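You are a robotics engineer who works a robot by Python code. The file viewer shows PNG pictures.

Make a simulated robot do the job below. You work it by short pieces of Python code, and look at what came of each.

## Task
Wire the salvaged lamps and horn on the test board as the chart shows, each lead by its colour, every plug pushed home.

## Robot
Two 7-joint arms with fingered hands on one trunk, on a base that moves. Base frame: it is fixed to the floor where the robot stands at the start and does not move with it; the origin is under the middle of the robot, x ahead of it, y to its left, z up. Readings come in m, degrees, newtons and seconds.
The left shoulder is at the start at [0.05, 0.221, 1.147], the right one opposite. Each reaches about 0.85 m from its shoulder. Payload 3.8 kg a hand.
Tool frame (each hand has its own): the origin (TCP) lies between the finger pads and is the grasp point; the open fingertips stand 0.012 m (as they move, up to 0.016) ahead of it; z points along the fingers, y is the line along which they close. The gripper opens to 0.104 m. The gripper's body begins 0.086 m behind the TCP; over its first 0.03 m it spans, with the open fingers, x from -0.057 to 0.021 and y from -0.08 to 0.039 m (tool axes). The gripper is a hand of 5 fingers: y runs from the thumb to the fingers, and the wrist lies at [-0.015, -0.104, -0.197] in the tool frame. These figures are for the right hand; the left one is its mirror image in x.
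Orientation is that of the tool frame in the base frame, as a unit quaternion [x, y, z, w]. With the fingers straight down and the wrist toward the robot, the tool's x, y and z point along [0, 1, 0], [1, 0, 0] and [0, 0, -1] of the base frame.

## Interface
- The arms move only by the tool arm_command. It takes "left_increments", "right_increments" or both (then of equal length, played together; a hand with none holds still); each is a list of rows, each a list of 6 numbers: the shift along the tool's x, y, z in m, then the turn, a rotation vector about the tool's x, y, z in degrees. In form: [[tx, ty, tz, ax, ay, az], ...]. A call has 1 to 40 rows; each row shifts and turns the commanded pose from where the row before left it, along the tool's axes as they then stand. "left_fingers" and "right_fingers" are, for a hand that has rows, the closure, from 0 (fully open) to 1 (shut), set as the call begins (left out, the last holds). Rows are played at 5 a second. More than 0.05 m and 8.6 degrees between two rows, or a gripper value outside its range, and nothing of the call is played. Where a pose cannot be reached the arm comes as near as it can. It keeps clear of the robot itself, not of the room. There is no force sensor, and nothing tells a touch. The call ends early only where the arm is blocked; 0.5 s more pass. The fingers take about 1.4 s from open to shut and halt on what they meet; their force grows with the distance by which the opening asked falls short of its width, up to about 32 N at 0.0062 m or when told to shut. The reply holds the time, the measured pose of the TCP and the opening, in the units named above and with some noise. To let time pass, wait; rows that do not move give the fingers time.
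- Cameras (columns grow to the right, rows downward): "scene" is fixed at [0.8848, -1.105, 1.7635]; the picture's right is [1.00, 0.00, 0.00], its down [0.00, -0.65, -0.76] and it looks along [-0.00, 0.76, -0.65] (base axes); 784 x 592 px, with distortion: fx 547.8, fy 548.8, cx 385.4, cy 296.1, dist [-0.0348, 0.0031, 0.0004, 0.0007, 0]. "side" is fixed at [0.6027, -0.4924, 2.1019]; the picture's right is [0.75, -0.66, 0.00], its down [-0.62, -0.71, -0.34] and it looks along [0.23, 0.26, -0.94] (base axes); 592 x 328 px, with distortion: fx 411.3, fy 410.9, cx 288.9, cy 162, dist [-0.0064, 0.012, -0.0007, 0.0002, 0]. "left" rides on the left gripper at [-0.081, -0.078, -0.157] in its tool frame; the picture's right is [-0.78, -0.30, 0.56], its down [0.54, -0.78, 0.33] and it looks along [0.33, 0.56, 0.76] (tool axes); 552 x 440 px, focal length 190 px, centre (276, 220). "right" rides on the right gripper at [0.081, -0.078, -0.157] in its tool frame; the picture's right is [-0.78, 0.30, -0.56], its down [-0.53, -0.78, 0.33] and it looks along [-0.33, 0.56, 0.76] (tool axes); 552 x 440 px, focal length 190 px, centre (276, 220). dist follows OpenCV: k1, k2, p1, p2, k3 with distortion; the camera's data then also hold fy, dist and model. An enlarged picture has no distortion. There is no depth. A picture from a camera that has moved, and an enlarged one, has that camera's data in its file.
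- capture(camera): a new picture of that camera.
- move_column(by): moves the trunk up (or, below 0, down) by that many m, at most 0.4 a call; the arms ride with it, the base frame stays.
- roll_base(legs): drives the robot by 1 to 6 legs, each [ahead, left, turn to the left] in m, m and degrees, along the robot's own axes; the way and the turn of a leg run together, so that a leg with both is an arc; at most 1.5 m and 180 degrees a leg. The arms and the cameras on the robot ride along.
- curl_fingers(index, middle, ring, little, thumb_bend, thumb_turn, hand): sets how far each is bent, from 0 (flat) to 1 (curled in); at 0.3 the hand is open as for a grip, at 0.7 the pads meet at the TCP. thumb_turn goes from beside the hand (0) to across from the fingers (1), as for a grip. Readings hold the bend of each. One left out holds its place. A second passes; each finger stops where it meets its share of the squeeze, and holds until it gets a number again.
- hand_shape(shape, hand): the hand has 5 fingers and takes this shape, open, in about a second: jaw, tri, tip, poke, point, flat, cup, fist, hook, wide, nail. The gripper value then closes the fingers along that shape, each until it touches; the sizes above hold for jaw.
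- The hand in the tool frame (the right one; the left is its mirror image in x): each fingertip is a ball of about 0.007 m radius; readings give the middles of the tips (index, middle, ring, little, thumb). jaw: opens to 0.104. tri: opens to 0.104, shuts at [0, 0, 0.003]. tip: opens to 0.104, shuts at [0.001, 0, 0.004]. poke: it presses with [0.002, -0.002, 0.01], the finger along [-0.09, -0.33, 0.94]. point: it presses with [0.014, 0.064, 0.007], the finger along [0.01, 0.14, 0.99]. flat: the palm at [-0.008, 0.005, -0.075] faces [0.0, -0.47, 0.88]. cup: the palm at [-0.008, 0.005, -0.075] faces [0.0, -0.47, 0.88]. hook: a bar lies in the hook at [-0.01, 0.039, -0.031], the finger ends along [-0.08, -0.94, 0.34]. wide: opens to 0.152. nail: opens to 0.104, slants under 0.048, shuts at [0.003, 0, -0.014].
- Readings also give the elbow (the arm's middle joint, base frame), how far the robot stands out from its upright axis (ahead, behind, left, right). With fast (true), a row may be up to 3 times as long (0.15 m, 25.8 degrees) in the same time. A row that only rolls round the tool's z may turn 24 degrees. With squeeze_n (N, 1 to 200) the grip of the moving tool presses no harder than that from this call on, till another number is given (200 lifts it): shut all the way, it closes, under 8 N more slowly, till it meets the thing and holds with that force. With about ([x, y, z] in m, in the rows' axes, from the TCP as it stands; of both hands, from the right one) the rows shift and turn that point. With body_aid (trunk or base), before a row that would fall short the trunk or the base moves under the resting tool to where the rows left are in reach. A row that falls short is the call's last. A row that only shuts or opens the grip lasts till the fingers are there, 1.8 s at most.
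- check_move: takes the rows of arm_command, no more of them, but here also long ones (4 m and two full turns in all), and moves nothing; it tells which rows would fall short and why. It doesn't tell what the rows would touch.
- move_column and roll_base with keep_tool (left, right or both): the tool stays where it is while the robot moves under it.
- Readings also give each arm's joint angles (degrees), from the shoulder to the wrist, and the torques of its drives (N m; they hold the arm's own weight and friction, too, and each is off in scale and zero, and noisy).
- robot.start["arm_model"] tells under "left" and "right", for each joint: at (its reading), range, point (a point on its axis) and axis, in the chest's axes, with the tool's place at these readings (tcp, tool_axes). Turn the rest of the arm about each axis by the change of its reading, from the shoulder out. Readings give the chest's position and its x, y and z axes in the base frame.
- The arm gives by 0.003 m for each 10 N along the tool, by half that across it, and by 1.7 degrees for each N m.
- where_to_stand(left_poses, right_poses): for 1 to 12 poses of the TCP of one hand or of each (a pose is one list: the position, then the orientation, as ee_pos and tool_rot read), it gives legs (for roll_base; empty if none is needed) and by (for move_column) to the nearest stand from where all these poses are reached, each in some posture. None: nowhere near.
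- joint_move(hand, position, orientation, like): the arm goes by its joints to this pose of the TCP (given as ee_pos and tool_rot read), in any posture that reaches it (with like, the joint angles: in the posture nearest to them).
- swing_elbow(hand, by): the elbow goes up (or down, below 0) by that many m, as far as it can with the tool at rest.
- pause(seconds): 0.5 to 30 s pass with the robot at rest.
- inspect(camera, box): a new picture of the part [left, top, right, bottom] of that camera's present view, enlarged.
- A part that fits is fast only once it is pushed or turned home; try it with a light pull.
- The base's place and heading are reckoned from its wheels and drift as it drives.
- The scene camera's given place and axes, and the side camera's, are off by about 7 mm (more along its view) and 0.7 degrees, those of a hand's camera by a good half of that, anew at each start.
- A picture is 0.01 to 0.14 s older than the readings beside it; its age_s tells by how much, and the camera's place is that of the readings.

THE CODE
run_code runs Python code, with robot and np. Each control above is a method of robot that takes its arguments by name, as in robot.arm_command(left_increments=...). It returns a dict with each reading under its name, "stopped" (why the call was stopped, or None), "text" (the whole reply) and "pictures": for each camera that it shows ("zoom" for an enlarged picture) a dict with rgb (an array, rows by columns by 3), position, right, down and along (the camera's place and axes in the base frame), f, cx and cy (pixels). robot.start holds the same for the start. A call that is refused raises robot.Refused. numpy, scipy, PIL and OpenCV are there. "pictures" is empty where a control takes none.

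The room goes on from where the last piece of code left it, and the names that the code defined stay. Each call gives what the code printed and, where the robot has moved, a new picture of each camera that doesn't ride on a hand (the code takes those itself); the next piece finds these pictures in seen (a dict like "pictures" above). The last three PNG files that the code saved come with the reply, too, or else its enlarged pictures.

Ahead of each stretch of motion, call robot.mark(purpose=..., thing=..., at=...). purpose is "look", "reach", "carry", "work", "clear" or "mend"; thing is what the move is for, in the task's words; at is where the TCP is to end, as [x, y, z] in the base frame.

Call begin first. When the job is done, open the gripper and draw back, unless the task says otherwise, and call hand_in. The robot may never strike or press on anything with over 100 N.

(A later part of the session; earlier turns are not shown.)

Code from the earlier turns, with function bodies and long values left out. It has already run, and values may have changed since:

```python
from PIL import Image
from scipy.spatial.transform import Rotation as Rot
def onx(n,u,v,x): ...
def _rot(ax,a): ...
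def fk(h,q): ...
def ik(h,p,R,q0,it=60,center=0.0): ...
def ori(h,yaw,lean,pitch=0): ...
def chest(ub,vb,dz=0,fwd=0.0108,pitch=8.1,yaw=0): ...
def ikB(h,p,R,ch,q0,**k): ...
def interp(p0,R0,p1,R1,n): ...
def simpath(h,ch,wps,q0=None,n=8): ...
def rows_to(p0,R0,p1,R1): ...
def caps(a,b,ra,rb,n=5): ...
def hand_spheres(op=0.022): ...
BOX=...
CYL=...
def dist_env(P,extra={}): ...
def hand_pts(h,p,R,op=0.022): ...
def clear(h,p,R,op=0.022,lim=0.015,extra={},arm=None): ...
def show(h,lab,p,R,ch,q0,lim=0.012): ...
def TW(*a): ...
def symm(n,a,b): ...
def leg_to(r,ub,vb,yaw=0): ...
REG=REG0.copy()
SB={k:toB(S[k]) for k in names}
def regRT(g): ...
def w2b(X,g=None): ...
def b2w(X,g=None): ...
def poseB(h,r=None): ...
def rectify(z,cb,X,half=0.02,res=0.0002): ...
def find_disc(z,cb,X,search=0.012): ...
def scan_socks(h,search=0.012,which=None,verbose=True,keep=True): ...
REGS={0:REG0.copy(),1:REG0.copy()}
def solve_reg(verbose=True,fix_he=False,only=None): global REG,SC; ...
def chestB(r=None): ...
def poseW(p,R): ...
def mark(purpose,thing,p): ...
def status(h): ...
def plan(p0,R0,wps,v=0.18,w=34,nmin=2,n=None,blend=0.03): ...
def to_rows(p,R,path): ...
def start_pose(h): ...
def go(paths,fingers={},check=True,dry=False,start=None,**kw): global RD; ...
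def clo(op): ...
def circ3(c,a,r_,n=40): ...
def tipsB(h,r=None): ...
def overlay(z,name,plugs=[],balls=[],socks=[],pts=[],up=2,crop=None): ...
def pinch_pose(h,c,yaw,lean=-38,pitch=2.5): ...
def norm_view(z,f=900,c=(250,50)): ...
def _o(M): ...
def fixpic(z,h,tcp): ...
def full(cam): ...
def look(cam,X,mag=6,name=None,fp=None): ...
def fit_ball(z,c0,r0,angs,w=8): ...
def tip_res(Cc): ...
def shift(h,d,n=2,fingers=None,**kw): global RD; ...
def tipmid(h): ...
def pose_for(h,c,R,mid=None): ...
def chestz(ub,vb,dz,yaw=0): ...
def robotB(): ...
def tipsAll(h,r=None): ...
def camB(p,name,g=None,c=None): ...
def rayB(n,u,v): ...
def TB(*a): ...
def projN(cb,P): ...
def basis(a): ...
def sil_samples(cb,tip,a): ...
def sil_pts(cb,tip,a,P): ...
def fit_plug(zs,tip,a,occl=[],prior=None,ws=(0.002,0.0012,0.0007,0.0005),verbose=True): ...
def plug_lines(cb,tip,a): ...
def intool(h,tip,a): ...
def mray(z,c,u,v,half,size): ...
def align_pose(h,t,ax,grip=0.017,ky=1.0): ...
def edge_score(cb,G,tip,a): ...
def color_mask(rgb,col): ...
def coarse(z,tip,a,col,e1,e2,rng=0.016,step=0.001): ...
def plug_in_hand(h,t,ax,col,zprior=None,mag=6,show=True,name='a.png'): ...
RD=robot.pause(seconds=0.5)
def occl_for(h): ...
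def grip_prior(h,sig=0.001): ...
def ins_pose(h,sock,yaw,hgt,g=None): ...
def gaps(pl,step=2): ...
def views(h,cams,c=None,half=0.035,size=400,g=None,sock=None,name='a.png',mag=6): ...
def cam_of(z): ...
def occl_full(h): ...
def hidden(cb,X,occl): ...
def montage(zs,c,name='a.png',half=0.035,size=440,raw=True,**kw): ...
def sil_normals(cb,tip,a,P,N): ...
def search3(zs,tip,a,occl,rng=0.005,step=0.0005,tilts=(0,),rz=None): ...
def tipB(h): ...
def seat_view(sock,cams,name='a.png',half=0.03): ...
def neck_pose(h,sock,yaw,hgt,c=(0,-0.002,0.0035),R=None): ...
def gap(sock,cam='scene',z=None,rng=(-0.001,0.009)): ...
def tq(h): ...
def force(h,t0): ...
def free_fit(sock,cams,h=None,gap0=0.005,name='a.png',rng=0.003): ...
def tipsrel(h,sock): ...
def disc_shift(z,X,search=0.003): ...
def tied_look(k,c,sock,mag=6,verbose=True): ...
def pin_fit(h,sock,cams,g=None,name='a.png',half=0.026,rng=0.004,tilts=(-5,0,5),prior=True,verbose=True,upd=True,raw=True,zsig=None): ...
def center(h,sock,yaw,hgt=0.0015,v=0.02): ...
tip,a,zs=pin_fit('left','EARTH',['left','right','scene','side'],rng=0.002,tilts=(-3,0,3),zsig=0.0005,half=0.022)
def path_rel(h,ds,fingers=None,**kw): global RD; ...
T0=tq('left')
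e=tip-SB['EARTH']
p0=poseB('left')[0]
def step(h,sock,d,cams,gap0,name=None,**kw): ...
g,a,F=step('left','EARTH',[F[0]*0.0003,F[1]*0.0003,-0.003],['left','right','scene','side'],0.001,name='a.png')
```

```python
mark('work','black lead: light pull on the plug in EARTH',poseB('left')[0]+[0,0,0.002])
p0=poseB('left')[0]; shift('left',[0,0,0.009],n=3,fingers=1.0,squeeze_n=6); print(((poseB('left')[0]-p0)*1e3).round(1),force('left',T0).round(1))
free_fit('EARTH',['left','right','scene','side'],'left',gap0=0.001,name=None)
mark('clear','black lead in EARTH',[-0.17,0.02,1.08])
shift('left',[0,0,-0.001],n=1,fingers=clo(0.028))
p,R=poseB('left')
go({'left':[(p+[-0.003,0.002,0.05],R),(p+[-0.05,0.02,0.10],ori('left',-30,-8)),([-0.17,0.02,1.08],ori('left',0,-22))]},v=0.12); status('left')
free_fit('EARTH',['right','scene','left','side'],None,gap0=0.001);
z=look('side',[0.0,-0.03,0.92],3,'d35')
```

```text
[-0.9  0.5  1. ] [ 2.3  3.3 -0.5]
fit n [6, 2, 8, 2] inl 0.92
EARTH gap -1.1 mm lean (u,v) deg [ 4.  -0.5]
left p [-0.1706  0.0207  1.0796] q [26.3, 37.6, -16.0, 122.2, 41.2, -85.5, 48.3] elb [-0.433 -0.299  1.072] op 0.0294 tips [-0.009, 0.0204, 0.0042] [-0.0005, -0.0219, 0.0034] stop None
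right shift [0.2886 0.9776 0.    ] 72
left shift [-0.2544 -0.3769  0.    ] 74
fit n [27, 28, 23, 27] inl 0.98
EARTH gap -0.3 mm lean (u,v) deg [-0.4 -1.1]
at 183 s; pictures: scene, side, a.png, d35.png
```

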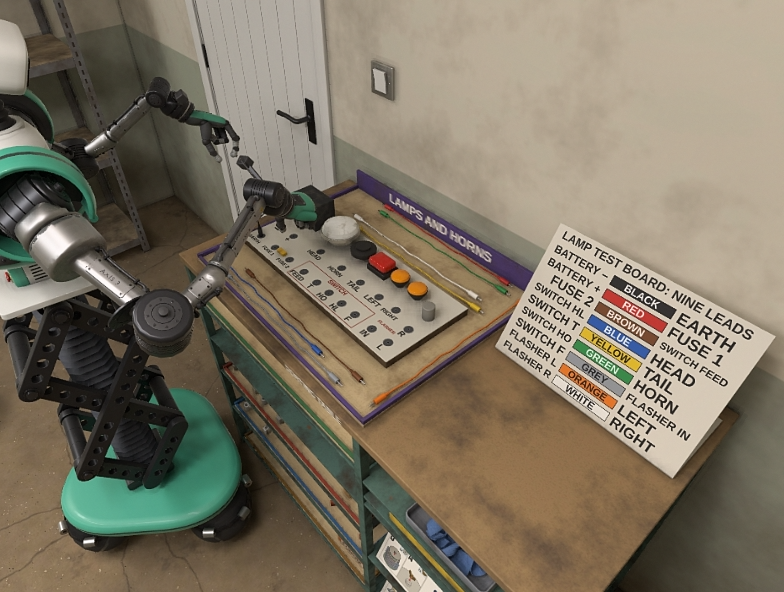

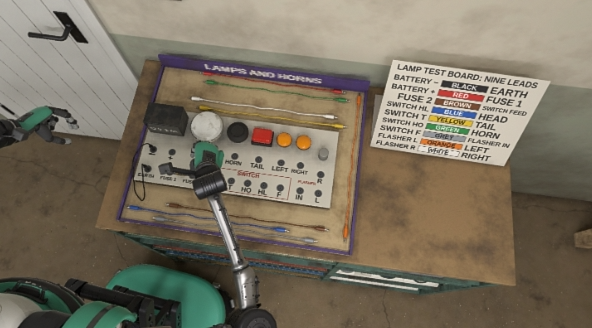

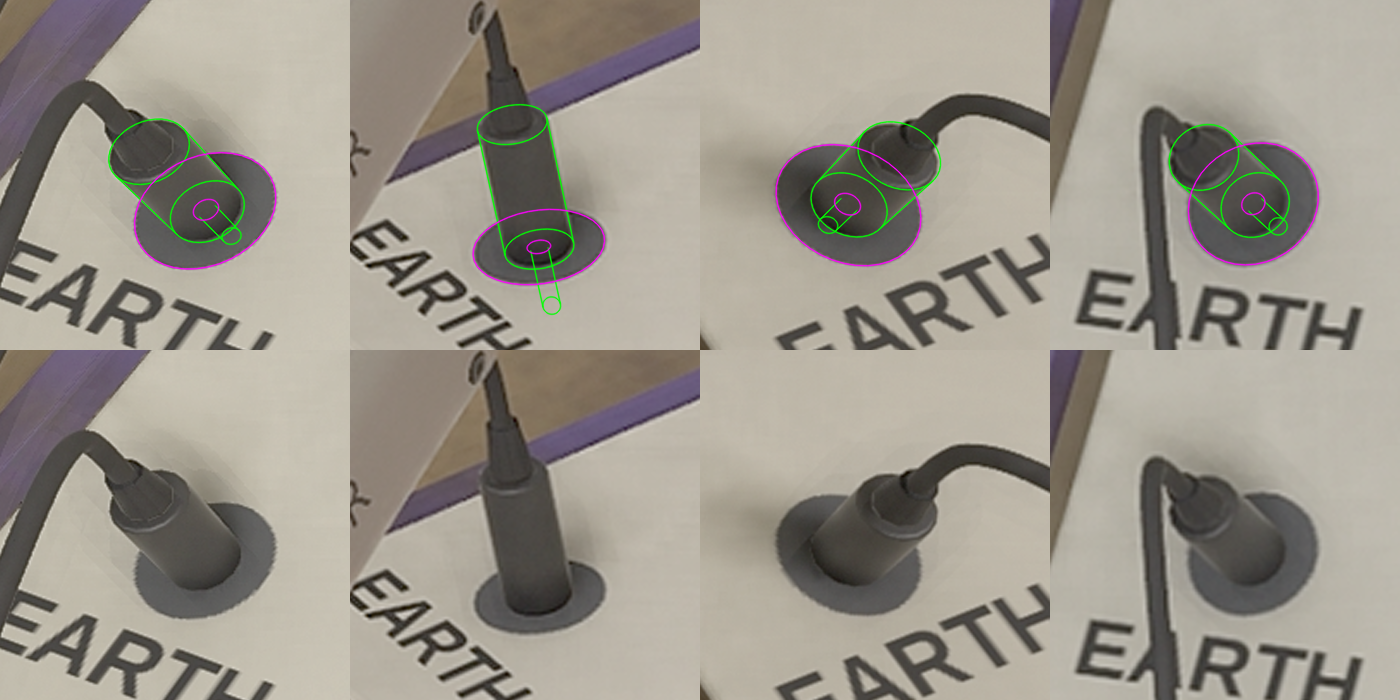

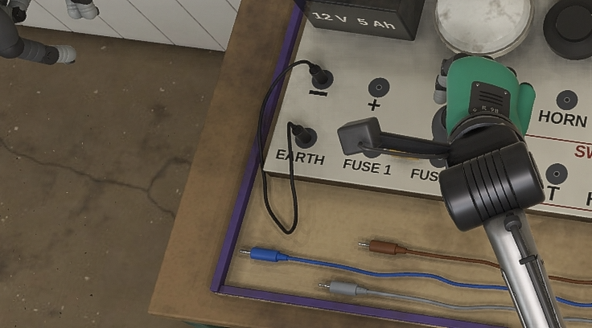

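```python
def chestz(ub,vb,dz,yaw=0):
    xs=[-0.2,-0.125,-0.1,0,0.125,0.2]
    return chest(ub,vb,np.interp(dz,xs,[-0.226,-0.139,-0.11,0,0.128,0.203]),0.0108+np.interp(dz,xs,[0.09,0.053,0.041,0,-0.031,-0.038]),np.interp(dz,xs,[25,18.5,16.4,8.1,1.8,0]),yaw)
qg=[50,35,-55,105,35,-75,45]
for ub_ in(0.27,0.33):
  ch=chestz(ub_,-0.485,0.125); print(ub_)
  show('right','brown',[0.543,-0.102,0.904],ori('right',0,0),ch,qg,0.005)
  show('right','grey',[0.515,-0.139,0.904],ori('right',0,0),ch,qg,0.005)
  show('left','blue',[-0.014,-0.121,0.904],ori('left',0,0),ch,qg,0.005)
  show('right','orange+90',[0.61,-0.103,0.904],ori('right',90,0),ch,qg,0.005)
  show('right','orange-70',[0.61,-0.103,0.904],ori('right',-70,0),ch,qg,0.005)
  for yw,L_,P_ in((65,50,45),(90,70,20),(90,60,0),(100,75,0)):
    show('right','hi %d %d %d'%(yw,L_,P_),[0.27,-0.02,1.49],ori('right',yw,L_,P_),ch,qg,0.005)
  show('left','meet',[0.25,-0.02,1.05],ori('left',0,-13),ch,qg,0.005)
  show('right','ins BAT+',SB['BAT+']+[0,0,0.02],ori('right',20,0),ch,qg,0.005)
  show('left','ins RIGHT',SB['RIGHT']+[0,0,0.02],ori('left',-45,0),ch,qg,0.005)
  ch=chestz(ub_,-0.485,0.0)
  show('right','yellow',[0.566,0.238,0.904],ori('right',10,0),ch,qg,0.005)
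  show('right','white',[0.528,0.268,0.904],ori('right',0,0),ch,qg,0.005)
  ch=chestz(ub_,-0.485,-0.08)
  show('right','red',[0.545,0.308,0.904],ori('right',0,0),ch,qg,0.005)
```

```text
0.27
right brown [ 17.  80. -48. 129.  25. -52.  67.] err 0.000 elb [ 0.77 -0.43  1.21] [(0, 'idxtip', 'tray'), (1, 'thtip', 'tray')]
right grey [ 15.  81. -51. 136.  18. -57.  74.] err 0.000 elb [ 0.78 -0.43  1.21] [(-7, 'thtip', 'rimF'), (0, 'idxtip', 'tray'), (1, 'thtip', 'tray')]
left blue [ 14.  85. -48. 132.  23. -49.  71.] err 0.000 elb [-0.24 -0.44  1.24] [(0, 'idxtip', 'tray'), (1, 'thtip', 'tray')]
right orange+90 [ 24.  71. -37.  92. 110. -71. -87.] err 0.000 elb [ 0.76 -0.4   1.19] [(-3, 'thtip', 'rimR'), (0, 'idxtip', 'tray'), (1, 'thtip', 'tray')]
right orange-70 [ 58.  69. -85. 120.  35. -95. 128.] err 0.000 elb [ 0.75 -0.36  1.21] [(-1, 'idxtip', 'rimR'), (0, 'idxtip', 'tray'), (1, 'thtip', 'tray')]
right hi 65 50 45 [ 96.  33. -49. 120.  37. -72.  22.] err 0.000 elb [ 0.63 -0.21  1.32] []
right hi 90 70 20 [ 95.  36. -46. 117.  57. -62. -19.] err 0.000 elb [ 0.64 -0.22  1.32] []
right hi 90 60 0 [113.  31. -56. 100.  80. -74. -35.] err 0.000 elb [ 0.62 -0.23  1.39] []
right hi 100 75 0 [100.  36. -47. 111.  74. -64. -48.] err 0.000 elb [ 0.65 -0.22  1.33] []
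left meet [ 66.  39. -70. 118.  41. -80.  78.] err 0.000 elb [-0.11 -0.24  1.18] []
right ins BAT+ [ 73. -17. -89.  43.  44. -55.  52.] err 0.000 elb [ 0.38 -0.21  1.19] []
left ins RIGHT [ 73. -11. -86.  42.  64. -45.  12.] err 0.000 elb [ 0.13 -0.2   1.19] []
right yellow [ 75.  32. -47.  51.  56. -62.  -1.] err 0.000 elb [ 0.63 -0.19  1.06] [(0, 'idxtip', 'tray'), (1, 'thtip', 'tray'), (3, 'th', 'board')]
right white [ 80.  22. -49.  40.  46. -61.  12.] err 0.000 elb [ 0.58 -0.16  1.08] [(0, 'idxtip', 'tray'), (1, 'thtip', 'tray')]
right red [ 97.  19. -47.  32.  48. -67.   6.] err 0.000 elb [ 0.57 -0.12  1.04] [(0, 'idxtip', 'tray'), (1, 'thtip', 'tray')]
0.33
right brown [ 22.  68. -53. 131.  20. -64.  67.] err 0.000 elb [ 0.81 -0.4   1.16] [(0, 'idxtip', 'tray'), (1, 'thtip', 'tray')]
right grey [ 20.  67. -56. 137.  14. -69.  72.] err 0.000 elb [ 0.81 -0.41  1.16] [(-7, 'thtip', 'rimF'), (0, 'idxtip', 'tray'), (1, 'thtip', 'tray')]
left blue [ 13.  95. -50. 127.  26. -35.  72.] err 0.000 elb [-0.18 -0.45  1.29] [(0, 'idxtip', 'tray'), (1, 'thtip', 'tray')]
right orange+90 [ 28.  69. -44.  99. 106. -67. -78.] err 0.000 elb [ 0.82 -0.39  1.18] [(-3, 'thtip', 'rimR'), (0, 'idxtip', 'tray'), (1, 'thtip', 'tray')]
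right orange-70 [  75.   59. -105.  120.   42.  -98.  139.] err 0.000 elb [ 0.79 -0.3   1.22] [(-1, 'idxtip', 'rimR'), (0, 'idxtip', 'tray'), (1, 'thtip', 'tray')]
right hi 65 50 45 [100.  23. -55. 115.  31. -74.  27.] err 0.000 elb [ 0.64 -0.19  1.34] []
right hi 90 70 20 [ 99.  26. -51. 112.  50. -64. -14.] err 0.000 elb [ 0.66 -0.2   1.33] []
right hi 90 60 0 [115.  22. -59.  95.  75. -74. -31.] err 0.000 elb [ 0.64 -0.21  1.4 ] []
right hi 100 75 0 [103.  27. -52. 107.  67. -64. -42.] err 0.000 elb [ 0.66 -0.2   1.35] []
left meet [ 58.  48. -61. 122.  43. -77.  70.] err 0.000 elb [-0.09 -0.28  1.17] []
right ins BAT+ [ 71. -23. -86.  16.  44. -49.  45.] err 0.205 elb [ 0.41 -0.22  1.19] []
left ins RIGHT [ 65.   2. -73.  59.  53. -52.  10.] err 0.000 elb [ 0.13 -0.2   1.16] []
right yellow [ 75.  28. -50.  56.  52. -63.   8.] err 0.000 elb [ 0.67 -0.18  1.06] [(0, 'idxtip', 'tray'), (1, 'thtip', 'tray'), (3, 'th', 'board')]
right white [ 80.  17. -52.  42.  43. -62.  19.] err 0.000 elb [ 0.61 -0.16  1.08] [(0, 'idxtip', 'tray'), (1, 'thtip', 'tray')]
right red [ 97.  15. -50.  36.  45. -69.  13.] err 0.000 elb [ 0.61 -0.12  1.03] [(0, 'idxtip', 'tray'), (1, 'thtip', 'tray')]
at 183 s; pictures: none, as the robot has not moved
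```

```python
def leg_to(ub,vb,yaw=0):
    x,y,hd=RD['robot x, y, heading']; T=b2w([ub,vb,0]); hd1=np.degrees(REG[3])+90+yaw
    th=np.radians(hd1-hd); d=Rot.from_euler('z',-hd,degrees=True).apply(T-[x,y,0])[:2]
    if abs(th)>1e-3:
        A=np.array([[np.sin(th),-(1-np.cos(th))],[1-np.cos(th),np.sin(th)]])/th; d=np.linalg.solve(A,d)
    return [float(d[0]),float(d[1]),float(hd1-hd)]
leg=leg_to(0.27,-0.487); print(leg)
mark('reach','brown lead (stand at the middle of the board)',[0.543,-0.102,0.904])
RD=robot.roll_base(legs=[leg]); print(RD['stopped'],robotB())
STN=2; REGS[2]=REG.copy()
o=scan_socks('right',0.015)+scan_socks('left',0.015)
solve_reg(fix_he=True,only=[2]); status('left'); status('right')
```

```text
[0.00362209838266954, -0.323856339099524, 5.367107297651344]
None (np.float64(0.26226029996934497), np.float64(-0.48992050048583524), np.float64(-0.2671072976513358))
right BAT- [ 3.5 -1.6] sc 0.80 n 74 r 11.18
right BAT+ [ 3.3 -1.7] sc 0.92 n 90 r 11.10
right EARTH [ 3.  -1.6] sc 0.82 n 74 r 11.27
right FUSE1 [ 3.1 -1.7] sc 0.91 n 76 r 11.21
right FUSE2 [ 2.9 -1.9] sc 0.95 n 90 r 11.19
right HEAD [ 3.3 -2. ] sc 0.93 n 90 r 11.10
right FEED [ 2.8 -2. ] sc 0.96 n 90 r 11.19
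right T [ 2.8 -2.1] sc 0.94 n 90 r 11.19
right HORN [ 3.1 -2.1] sc 0.93 n 90 r 11.10
right HO [ 2.7 -2.3] sc 0.95 n 90 r 11.21
right HL [ 2.7 -2.3] sc 0.95 n 90 r 11.21
right F [ 2.7 -2.4] sc 0.94 n 90 r 11.20
right TAIL [ 3.  -2.3] sc 0.93 n 90 r 11.10
right LEFT [ 3.  -2.4] sc 0.93 n 90 r 11.10
right RIGHT [ 3.  -2.6] sc 0.77 n 55 r 11.11
left BAT+ [3.6 0.1] sc 0.75 n 69 r 11.05
left FUSE2 [ 3. -0.] sc 0.95 n 90 r 11.14
left HEAD [ 3.3 -0.3] sc 0.93 n 90 r 11.07
left FEED [ 2.7 -0.2] sc 0.95 n 90 r 11.15
left T [ 2.6 -0.4] sc 0.94 n 90 r 11.16
left HORN [ 3.  -0.5] sc 0.93 n 90 r 11.07
left HO [ 2.5 -0.6] sc 0.95 n 90 r 11.17
left HL [ 2.5 -0.7] sc 0.95 n 90 r 11.18
left F [ 2.4 -0.8] sc 0.94 n 90 r 11.18
left TAIL [ 2.9 -0.7] sc 0.93 n 90 r 11.08
left LEFT [ 2.9 -0.9] sc 0.94 n 90 r 11.10
left RIGHT [ 3. -1.] sc 0.94 n 90 r 11.11
left R [ 3.  -1.2] sc 0.94 n 90 r 11.19
left IN [ 2.5 -1. ] sc 0.95 n 90 r 11.20
rms 0.63 scale 1.0044+-0.0040 dz -0.0025+-0.0003
left [-2.1  4.2 -1. ] [-0.15  0.04  0.44] sd [2.5 2.5 3.5]
right [-0.2 -3.   1.8] [0.04 0.19 0.11] sd [2.5 2.5 3.5]
REG [ 0.5536  0.0967 -0.0029 -0.8802] robot [ 0.2612 -0.4888  0.0029] -0.06981402132066705
left p [ 0.1007 -0.0034  1.0795] q [26.4, 37.7, -16.0, 122.1, 41.2, -85.6, 48.3] elb [-0.132 -0.346  1.077] op 0.0294 tips [-0.009, 0.0204, 0.0042] [-0.0005, -0.0219, 0.0034] stop None
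right p [0.4444 0.0072 1.0392] q [30.8, 55.9, -28.7, 112.3, 63.5, -61.5, 38.9] elb [ 0.718 -0.36   1.14 ] op 0.0274 tips [0.0086, 0.0214, 0.004] [-0.0001, -0.0225, 0.0039] stop None
at 186 s; pictures: scene, side, 707_zoom.png, 708_zoom.png, 709_zoom.png
```

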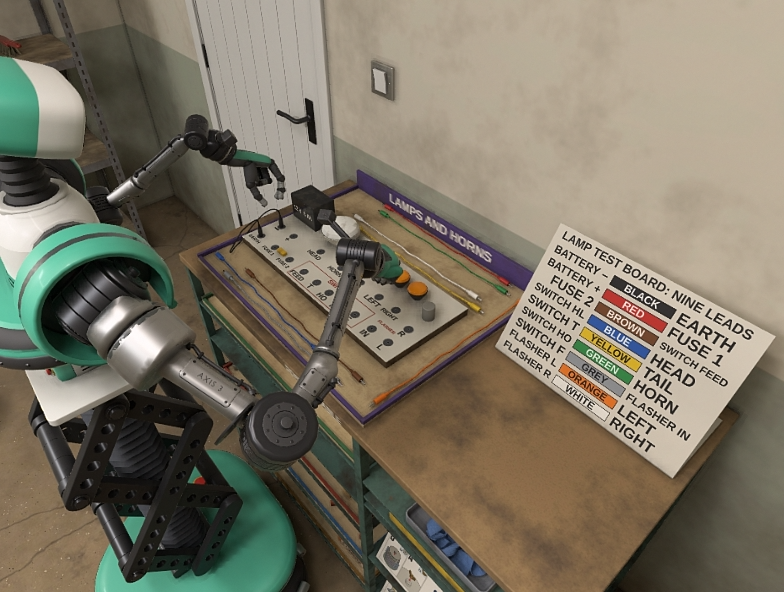

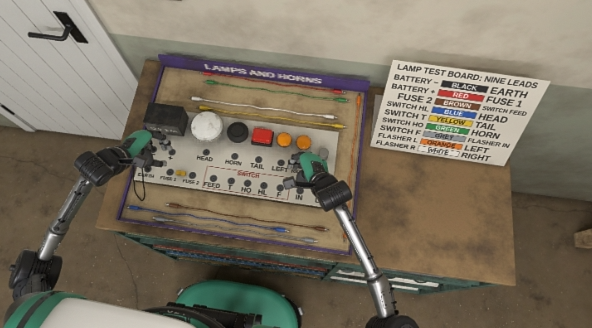

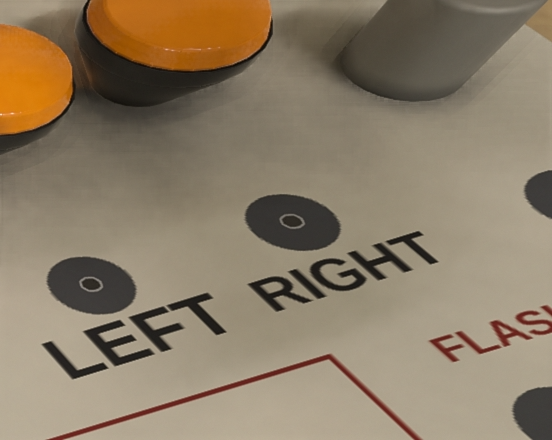

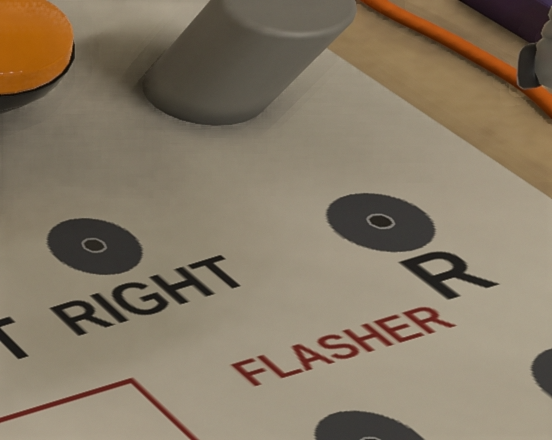

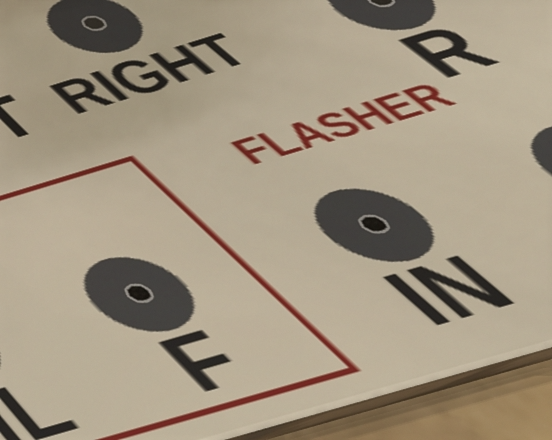

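```python
status('left');status('right')
print(RD.keys())
```

```text
save (p, name)
zoom (cam, box, name=None)
ray (p, u, v)
tri (rays)
proj (p, X)
onz (p, u, v, z)
least_squares (fun, x0, jac='2-point', bounds=(-inf, inf), method='trf', ftol=1e-08, xtol=1e-08, gtol=1e-08, x_scale=None, loss='linear', f_scale=1.0, diff_step=None, tr_solver=None, tr_options=None, jac_sparsity=None, max_nfev=None, verbose=0, args=(), kwargs=None, callback=None, workers=None)
refine_disc (p, u, v, rad)
ell_disc (p, u, v, R=45)
corr (p, c)
tipw (r, h, i)
unpack (x)
res (x)
toB (X)
toW (b)
PZ (n)
T2 (*a)
OZ (n, u, v, z)
pose (r, h)
Tt (*a)
onx (n, u, v, x)
fk (h, q)
ik (h, p, R, q0, it=60, center=0.0)
ori (h, yaw, lean, pitch=0)
chest (ub, vb, dz=0, fwd=0.0108, pitch=8.1, yaw=0)
ikB (h, p, R, ch, q0, **k)
interp (p0, R0, p1, R1, n)
simpath (h, ch, wps, q0=None, n=8)
rows_to (p0, R0, p1, R1)
chestz (ub, vb, dz, yaw=0)
caps (a, b, ra, rb, n=5)
hand_spheres (op=0.022)
dist_env (P, extra={})
hand_pts (h, p, R, op=0.022)
clear (h, p, R, op=0.022, lim=0.015, extra={}, arm=None)
show (h, lab, p, R, ch, q0, lim=0.012)
TW (*a)
symm (n, a, b)
leg_to (ub, vb, yaw=0)
map_coordinates (input, coordinates, output=None, order=3, mode='constant', cval=0.0, prefilter=True)
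regRT (g)
w2b (X, g=None)
b2w (X, g=None)
camB (p, name, g=None, c=None)
poseB (h, r=None)
full (cam)
look (cam, X, mag=6, name=None, fp=None)
rectify (z, cb, X, half=0.02, res=0.0002)
find_disc (z, cb, X, search=0.012)
scan_socks (h, search=0.012, which=None, verbose=True, keep=True)
solve_reg (verbose=True, fix_he=False, only=None)
chestB (r=None)
poseW (p, R)
mark (purpose, thing, p)
status (h)
plan (p0, R0, wps, v=0.18, w=34, nmin=2, n=None, blend=0.03)
to_rows (p, R, path)
start_pose (h)
clo (op)
cam_of (z)
circ3 (c, a, r_, n=40)
plug_lines (cb, tip, a)
tipsB (h, r=None)
overlay (z, name, plugs=[], balls=[], socks=[], pts=[], up=2, crop=None)
pinch_pose (h, c, yaw, lean=-38, pitch=2.5)
norm_view (z, f=900, c=(250, 50))
fixpic (z, h, tcp)
fit_ball (z, c0, r0, angs, w=8)
tip_res (Cc)
shift (h, d, n=2, fingers=None, **kw)
tipmid (h)
pose_for (h, c, R, mid=None)
robotB ()
tipsAll (h, r=None)
rayB (n, u, v)
TB (*a)
gaussian_filter1d (input, sigma, axis=-1, order=0, output=None, mode='reflect', cval=0.0, truncate=4.0, *, radius=None)
gaussian_filter (input, sigma, order=0, output=None, mode='reflect', cval=0.0, truncate=4.0, *, radius=None, axes=None)
projN (cb, P)
basis (a)
sil_samples (cb, tip, a)
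sil_pts (cb, tip, a, P)
fit_plug (zs, tip, a, occl=[], prior=None, ws=(0.002, 0.0012, 0.0007, 0.0005), verbose=True)
montage (zs, c, name='a.png', half=0.035, size=440, raw=True, **kw)
intool (h, tip, a)
mray (z, c, u, v, half, size)
pr (t, a)
align_pose (h, t, ax, grip=0.017, ky=1.0)
edge_score (cb, G, tip, a)
color_mask (rgb, col)
coarse (z, tip, a, col, e1, e2, rng=0.016, step=0.001)
plug_in_hand (h, t, ax, col, zprior=None, mag=6, show=True, name='a.png')
occl_for (h)
grip_prior (h, sig=0.001)
ins_pose (h, sock, yaw, hgt, g=None)
gaps (pl, step=2)
views (h, cams, c=None, half=0.035, size=400, g=None, sock=None, name='a.png', mag=6)
occl_full (h)
pin_fit (h, sock, cams, g=None, name='a.png', half=0.026, rng=0.004, tilts=(-5, 0, 5), prior=True, verbose=True, upd=True, raw=True, zsig=None)
hidden (cb, X, occl)
sil_normals (cb, tip, a, P, N)
search3 (zs, tip, a, occl, rng=0.005, step=0.0005, tilts=(0,), rz=None)
tipB (h)
seat_view (sock, cams, name='a.png', half=0.03)
neck_pose (h, sock, yaw, hgt, c=(0, -0.002, 0.0035), R=None)
gap (sock, cam='scene', z=None, rng=(-0.001, 0.009))
tq (h)
force (h, t0)
free_fit (sock, cams, h=None, gap0=0.005, name='a.png', rng=0.003)
tipsrel (h, sock)
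disc_shift (z, X, search=0.003)
tied_look (k, c, sock, mag=6, verbose=True)
center (h, sock, yaw, hgt=0.0015, v=0.02)
path_rel (h, ds, fingers=None, **kw)
step (h, sock, d, cams, gap0, name=None, **kw)
left p [ 0.1007 -0.0034  1.0795] q [26.4, 37.7, -16.0, 122.1, 41.2, -85.6, 48.3] elb [-0.132 -0.346  1.077] op 0.0294 tips [-0.009, 0.0204, 0.0042] [-0.0005, -0.0219, 0.0034] stop None
right p [0.4444 0.0072 1.0392] q [30.8, 55.9, -28.7, 112.3, 63.5, -61.5, 38.9] elb [ 0.718 -0.36   1.14 ] op 0.0274 tips [0.0086, 0.0214, 0.004] [-0.0001, -0.0225, 0.0039] stop None
dict_keys(['stopped', 'text', 'clock', 'left_ee_pos', 'left_tool_rot', 'left_opening', 'left_shape', 'left_bend', 'left_fingertips', 'left_joint angles', 'left_joint torques', 'left_elbow', 'right_ee_pos', 'right_tool_rot', 'right_opening', 'right_shape', 'right_bend', 'right_fingertips', 'right_joint angles', 'right_joint torques', 'right_elbow', 'trunk travel left (down, up)', 'robot x, y, heading', 'stands out', 'chest position', 'chest axes', 'pictures'])
at 186 s; pictures: none, as the robot has not moved
```

```python
print(BOX); print(CYL)
zs={k:full(k) for k in ['scene','side','left','right']}
Image.fromarray(zs['scene']['rgb']).save('a.png'); Image.fromarray(zs['right']['rgb']).save('b.png'); Image.fromarray(zs['left']['rgb']).save('c.png')
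```

```text
{'tray': ([-0.06, -0.163, 0.8], [0.641, 0.383, 0.8933]), 'table': ([-0.12, -0.197, 0.0], [1.12, 0.4, 0.885]), 'board': ([-0.033, -0.039, 0.8], [0.5626, 0.208, 0.9146]), 'bat': ([-0.024, 0.12, 0.8], [0.085, 0.188, 0.99]), 'wall': ([-0.06, 0.3745, 0.8], [0.641, 0.383, 0.956]), 'room': ([-2, 0.43, 0], [2, 1, 3]), 'rimF': ([-0.06, -0.163, 0.8], [0.641, -0.1545, 0.9015]), 'rimL': ([-0.06, -0.163, 0.8], [-0.05, 0.38, 0.9015]), 'rimR': ([0.6325, -0.163, 0.8], [0.641, 0.38, 0.9015]), 'tail': ([0.298, 0.125, 0.8], [0.36, 0.175, 0.948]), 'fuse': ([0.09, -0.006, 0.8], [0.12, 0.007, 0.925]), 'chart': ([0.665, 0.19, 0.8], [1.09, 0.36, 1.15])}
{'head': (0.162, 0.15, 0.051, 0.966), 'horn': (0.253, 0.15, 0.035, 0.949), 'indL': (0.399, 0.149, 0.024, 0.95), 'indR': (0.458, 0.149, 0.024, 0.95), 'flash': (0.523, 0.12, 0.015, 0.949)}
at 186 s; pictures: a.png, b.png, c.png
```

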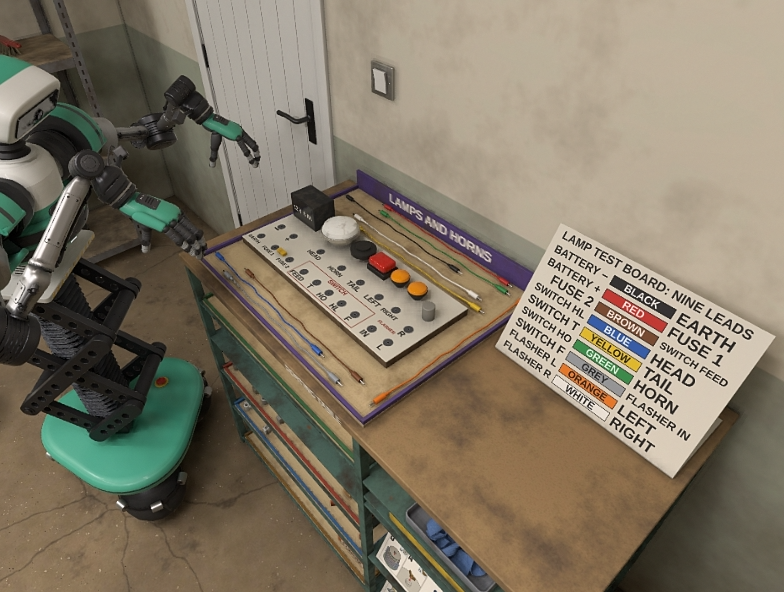

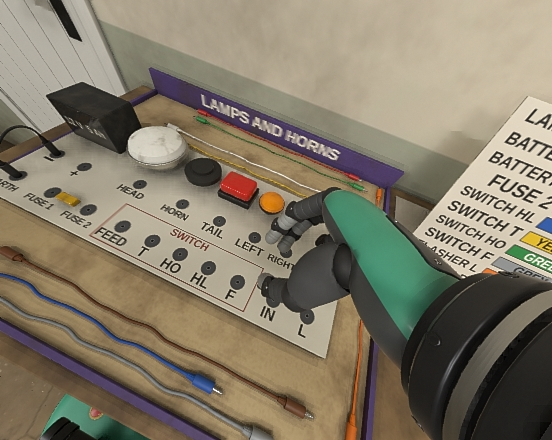

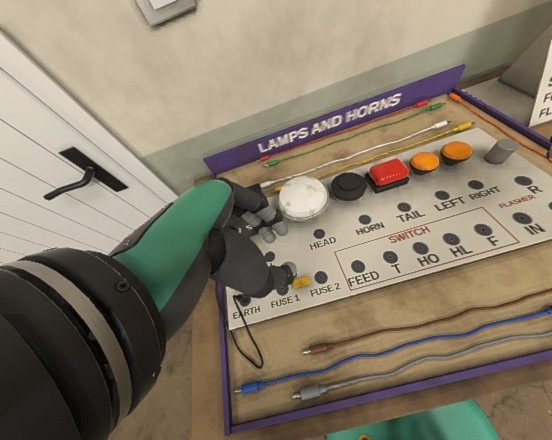

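```python
ZL=0.8993
LY={'brownR':(np.array([.5693,-.1022,ZL]),np.array([1.,0,0])),'greyR':(np.array([.541,-.1392,ZL]),np.array([1.,0,0])),'blueR':(np.array([.4547,-.1207,ZL]),np.array([1.,0,0]))}
def fit_lying(key,cams,rng=0.004,name='a.png',half=0.04,yaws=(-10,0,10)):
    tip,a=LY[key]; c=tip-a*0.026
    zs=[look(k,c,6) for k in cams]
    best=None
    for y in yaws:
        a2=Rot.from_euler('z',y,degrees=True).apply(a); t2,a2,sc=search3(zs,c+a2*0.026,a2,[],rng,rz=0.0005)
        if best is None or sc>best[0]: best=(sc,t2,a2)
    tip,a=fit_plug(zs,best[1],best[2],prior=lambda t,a:[((t-a*0.026)[2]-ZL)/0.0005,a[2]/0.02],ws=(0.001,0.0007,0.0005))
    print(key,'tip',tip.round(4),'axis',a.round(3),'yaw %.1f'%np.degrees(np.arctan2(a[1],a[0])),'centre',(tip-a*0.0265).round(4))
    if name: montage(zs,tip-a*0.026,name=name,half=half,size=min(450,1400//len(zs)),plugs=[(tip,a)])
    return tip,a
b=fit_lying('brownR',['right','scene','side'])
g=fit_lying('greyR',['right','scene','side'],name='b.png')
bl=fit_lying('blueR',['right','scene','side'],name='c.png')
```

```text
fit n [51, 38, 39] inl 0.94
brownR tip [ 0.5708 -0.1023  0.9003] axis [ 1.    -0.006  0.009] yaw -0.4 centre [ 0.5443 -0.1022  0.9   ]
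fit n [19, 28, 34] inl 0.94
greyR tip [ 0.5426 -0.1393  0.8997] axis [0.999 0.021 0.049] yaw 1.2 centre [ 0.5162 -0.1399  0.8984]
fit n [51, 8, 42] inl 0.90
blueR tip [ 0.4557 -0.1218  0.9011] axis [1.    0.012 0.022] yaw 0.7 centre [ 0.4292 -0.1221  0.9005]
at 186 s; pictures: a.png, b.png, c.png
```

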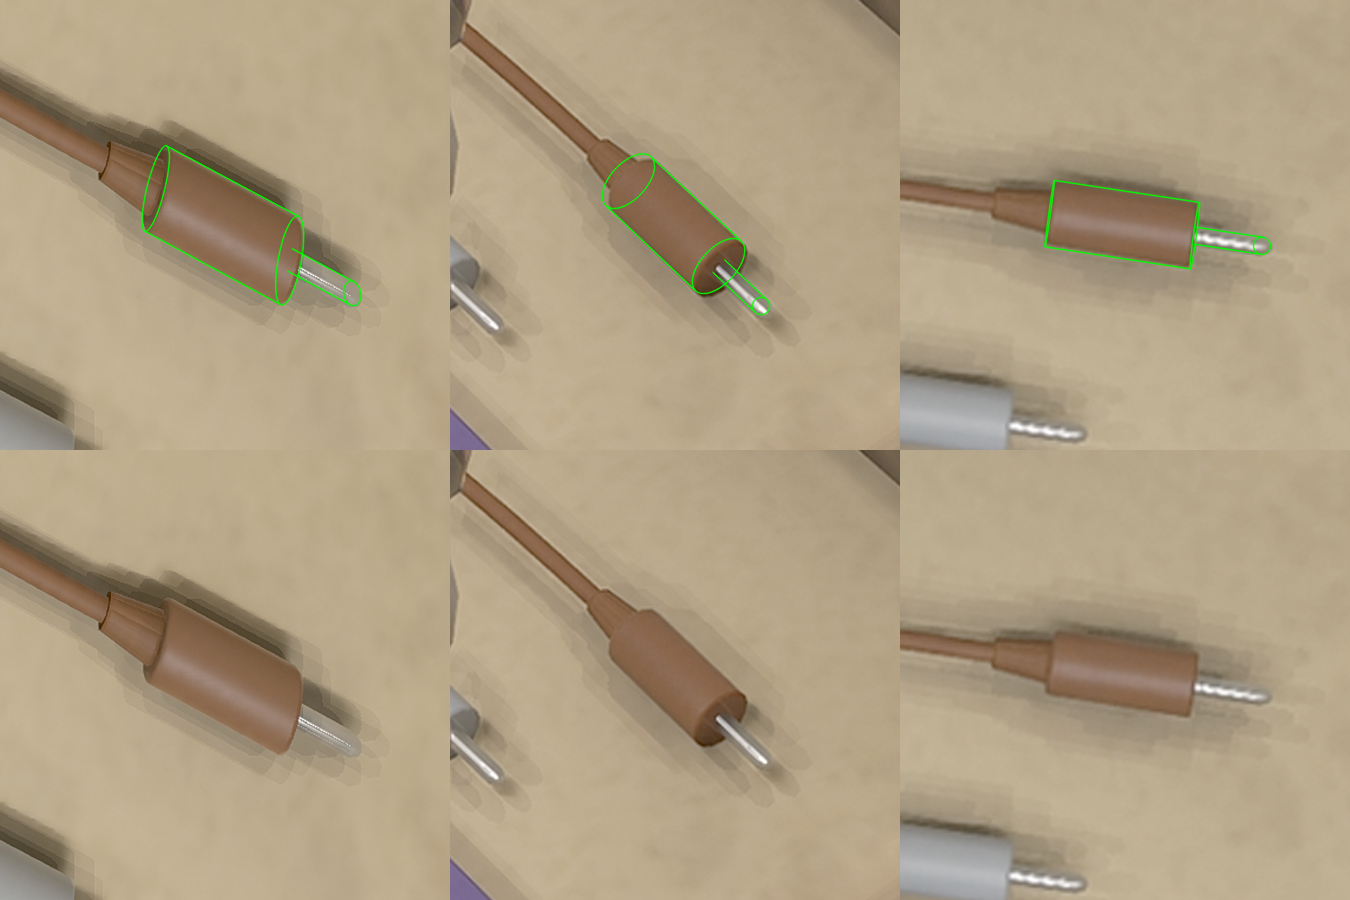

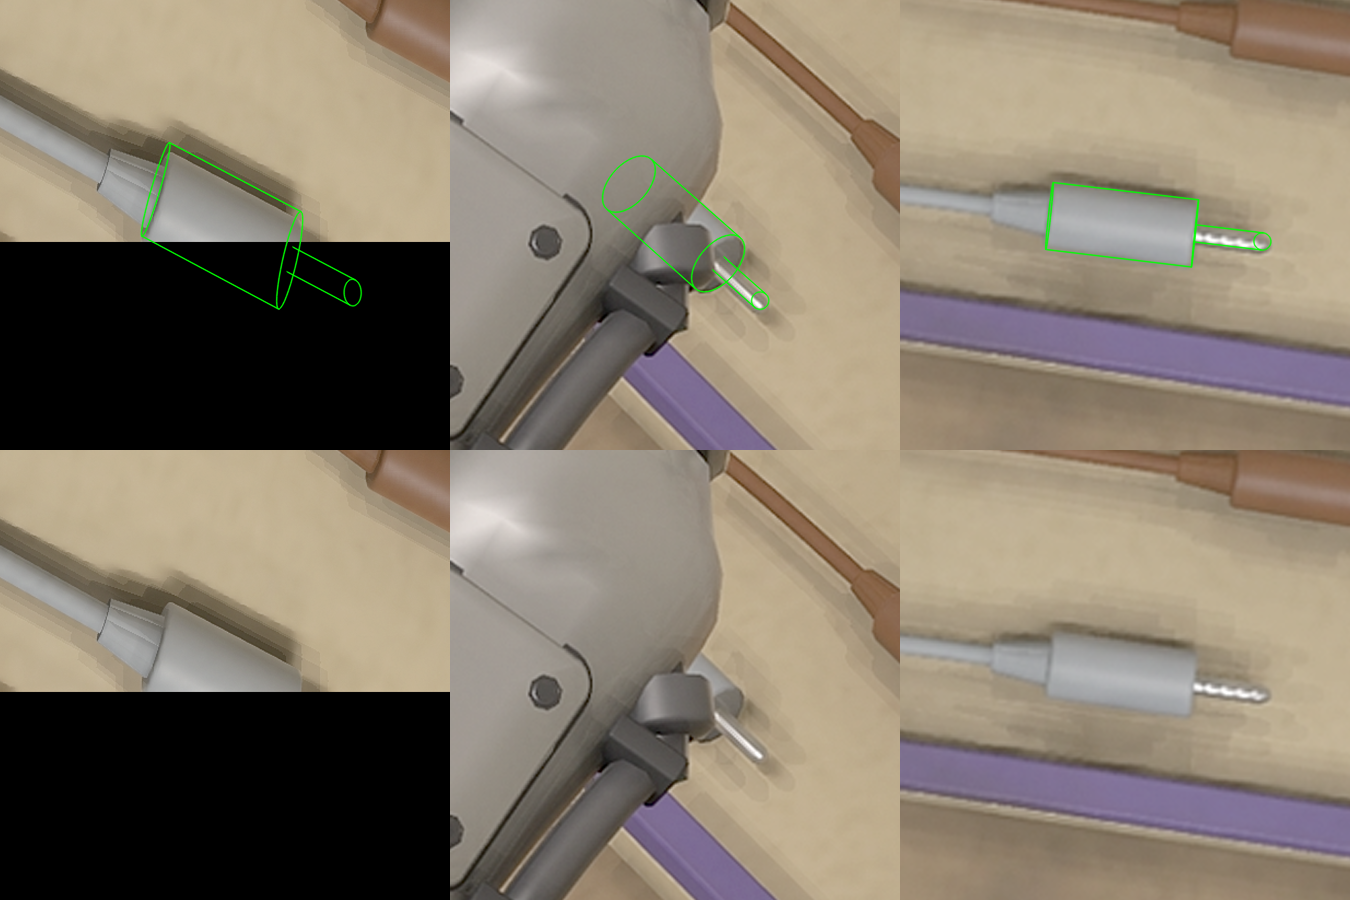

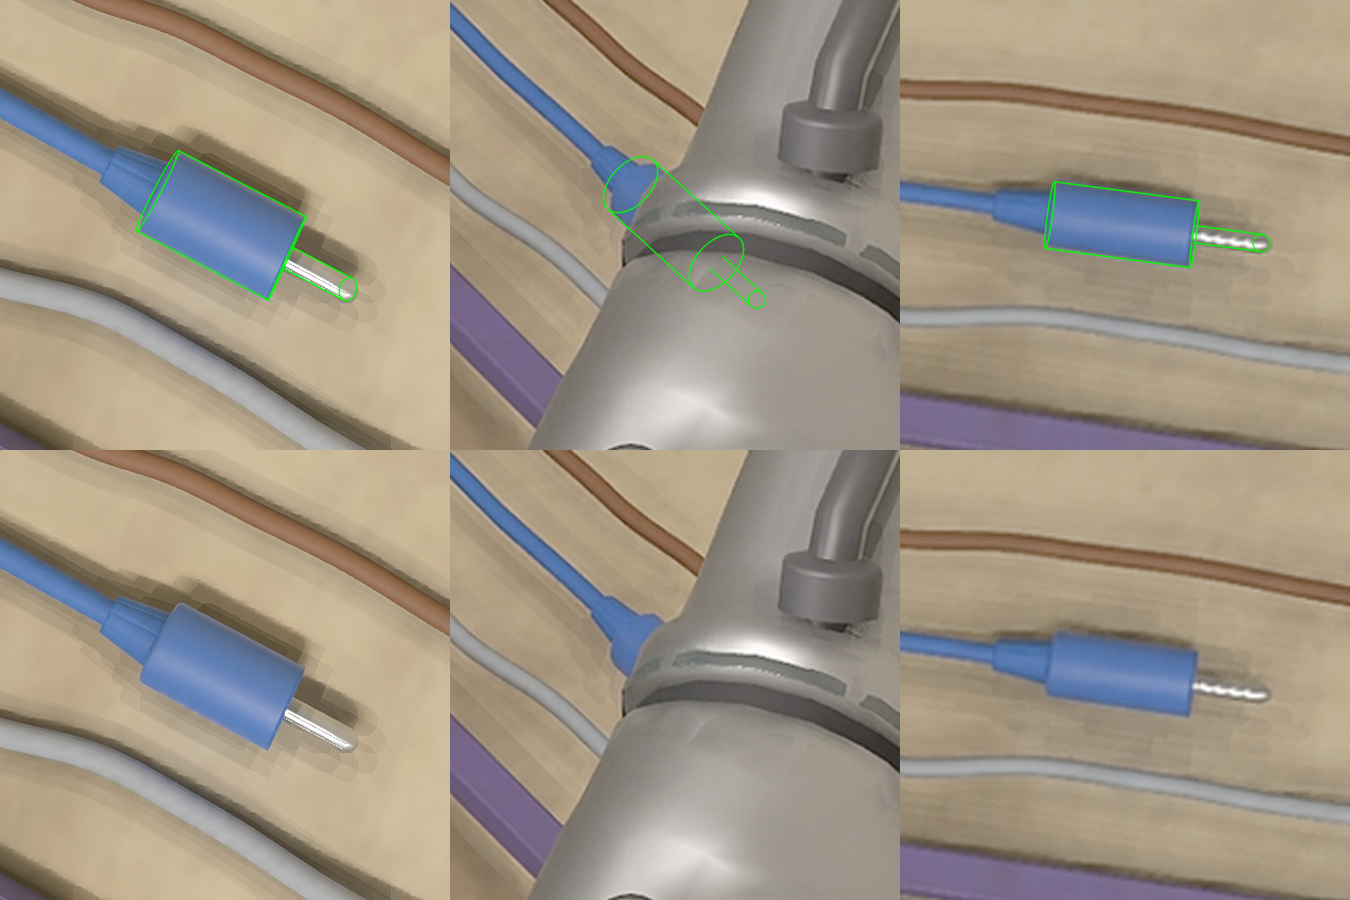

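```python
LY['brownR']=b; LY['greyR']=g; LY['blueR']=bl
ch=chestB(); qR=np.array(RD['right_joint angles']); qL=np.array(RD['left_joint angles'])
print(RD['right_fingertips'],RD['left_fingertips'])
for j,n in enumerate(robot.start['arm_model']['right']['joints'] if 'joints' in robot.start['arm_model']['right'] else []): print(n.get('range'),end=' ')
print()
q=show('right','pick',np.array([.5443,-.1022,.904]),ori('right',0,0),ch,qR)
for lab,p,o in [('a',(.5,-.1,1.0),(5,15,0)),('b',(.42,-.1,1.15),(25,35,5)),('c',(.32,-.09,1.3),(55,55,10)),('d',(.25,-.09,1.42),(80,65,15)),('e',(.25,-.09,1.49),(85,68,15))]:
    q=show('right',lab,np.array(p),ori('right',*o),ch,q)
for v in(-.09,-.06,-.02):
  for u in (.2,.25,.3):
    show('right','high %.2f %.2f'%(u,v),np.array([u,v,1.49]),ori('right',85,68,15),ch,q)
for v in(-.09,-.06):
    show('left','catch',np.array([.25,v,1.05]),ori('left',0,-13),ch,qL)
```

```text
[[0.0086, 0.0214, 0.004], [-0.0087, 0.021, 0.0039], [-0.0249, -0.0068, -0.0551], [-0.0356, -0.0088, -0.0618], [-0.0001, -0.0225, 0.0039]] [[-0.009, 0.0204, 0.0042], [0.0087, 0.0232, 0.0045], [0.0251, -0.0065, -0.0563], [0.0369, -0.0083, -0.0629], [-0.0005, -0.0219, 0.0034]]

right pick [  2.  77. -31. 128.  27. -52.  61.] err 0.000 elb [ 0.76 -0.45  1.2 ] [(0, 'idxtip', 'tray'), (1, 'thtip', 'tray'), (8, 'idxtip', 'table'), (9, 'thtip', 'table')]
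right a [ 33.  69. -48. 138.  29. -83.  52.] err 0.000 elb [ 0.75 -0.39  1.19] []
right b [ 117.   54. -106.  144.   50.  -91.   56.] err 0.011 elb [ 0.7  -0.29  1.36] []
right c [126.  44. -90. 141.  54. -83.  33.] err 0.000 elb [ 0.66 -0.28  1.41] []
right d [118.  43. -70. 131.  57. -68.   9.] err 0.000 elb [ 0.66 -0.27  1.39] []
right e [118.  40. -61. 123.  65. -66.  -4.] err 0.000 elb [ 0.65 -0.26  1.4 ] []
right high 0.20 -0.09 [119.  30. -63. 118.  59. -69.  -0.] err 0.000 elb [ 0.61 -0.24  1.41] []
right high 0.25 -0.09 [117.  40. -60. 123.  65. -67.  -5.] err 0.000 elb [ 0.65 -0.26  1.4 ] []
right high 0.30 -0.09 [114.  50. -56. 126.  71. -65. -11.] err 0.000 elb [ 0.69 -0.28  1.37] []
right high 0.20 -0.06 [116.  30. -64. 114.  58. -67.  -4.] err 0.000 elb [ 0.6  -0.23  1.4 ] []
right high 0.25 -0.06 [114.  39. -61. 119.  63. -65.  -8.] err 0.000 elb [ 0.65 -0.25  1.39] []
right high 0.30 -0.06 [112.  48. -57. 122.  69. -62. -14.] err 0.000 elb [ 0.68 -0.28  1.37] []
right high 0.20 -0.02 [114.  29. -65. 108.  57. -63.  -8.] err 0.000 elb [ 0.6  -0.23  1.39] []
right high 0.25 -0.02 [112.  37. -62. 113.  62. -61. -13.] err 0.000 elb [ 0.64 -0.24  1.38] []
right high 0.30 -0.02 [109.  46. -59. 116.  68. -59. -19.] err 0.000 elb [ 0.67 -0.26  1.36] []
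left catch [ 71.  41. -78. 130.  40. -84.  90.] err 0.000 elb [-0.13 -0.24  1.2 ] []
left catch [ 67.  39. -73. 124.  39. -83.  84.] err 0.000 elb [-0.12 -0.24  1.18] []
at 186 s; pictures: none, as the robot has not moved
```

```python
am=robot.start['arm_model']['right']; print({k:(v if not isinstance(v,list) else len(v)) for k,v in am.items()} if isinstance(am,dict) else am)
c=b[0]-b[1]*0.0265; c[2]=0.9003
R=ori('right',0,0); p=c-R@np.array([0,-0.0005,0.004])
mark('reach','brown lead, right plug',p)
ok=go({'right':[(p+[-0.012,0.008,0.07],ori('right',0,-4)),(p+[0,0,0.022],R)]},fingers={'right':clo(0.022)},v=0.16)
status('right'); print(RD['right_fingertips'])
LY['brownR']=b; b2=fit_lying('brownR',['right'],rng=0.003,yaws=(0,))
T=tipsAll('right'); print(np.round(T,4))
zs=[look(k,c+[0,0,0.01],5) for k in('right','scene','left')]
montage(zs,c+[0,0,0.012],name='b.png',half=0.04,size=450,plugs=[b2],balls=[T[0],T[1],T[4]])
```

```text
{'at': 7, 'range': 7, 'point': 7, 'axis': 7, 'slides': 7, 'tcp': 3, 'tool_axes': 3}
right p [ 0.5469 -0.1018  0.9249] q [2.4, 80.0, -28.8, 129.9, 31.0, -52.9, 60.4] elb [ 0.769 -0.447  1.217] op 0.0242 tips [0.0087, 0.0179, 0.004] [0.0002, -0.0194, 0.0032] stop None
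[[0.0087, 0.0179, 0.004], [-0.0095, 0.0194, 0.0038], [-0.0249, -0.0068, -0.0551], [-0.0366, -0.0079, -0.0616], [0.0002, -0.0194, 0.0032]]
fit n [48] inl 0.87
brownR tip [ 0.5729 -0.1013  0.8958] axis [ 1.    -0.017  0.018] yaw -0.9 centre [ 0.5464 -0.1009  0.8953]
[[ 0.5382 -0.084   0.9209]
 [ 0.5564 -0.0824  0.921 ]
 [ 0.572  -0.1085  0.9799]
 [ 0.5837 -0.1096  0.9863]
 [ 0.5467 -0.1212  0.9217]]
at 188 s; pictures: scene, side, a.png, b.png
```

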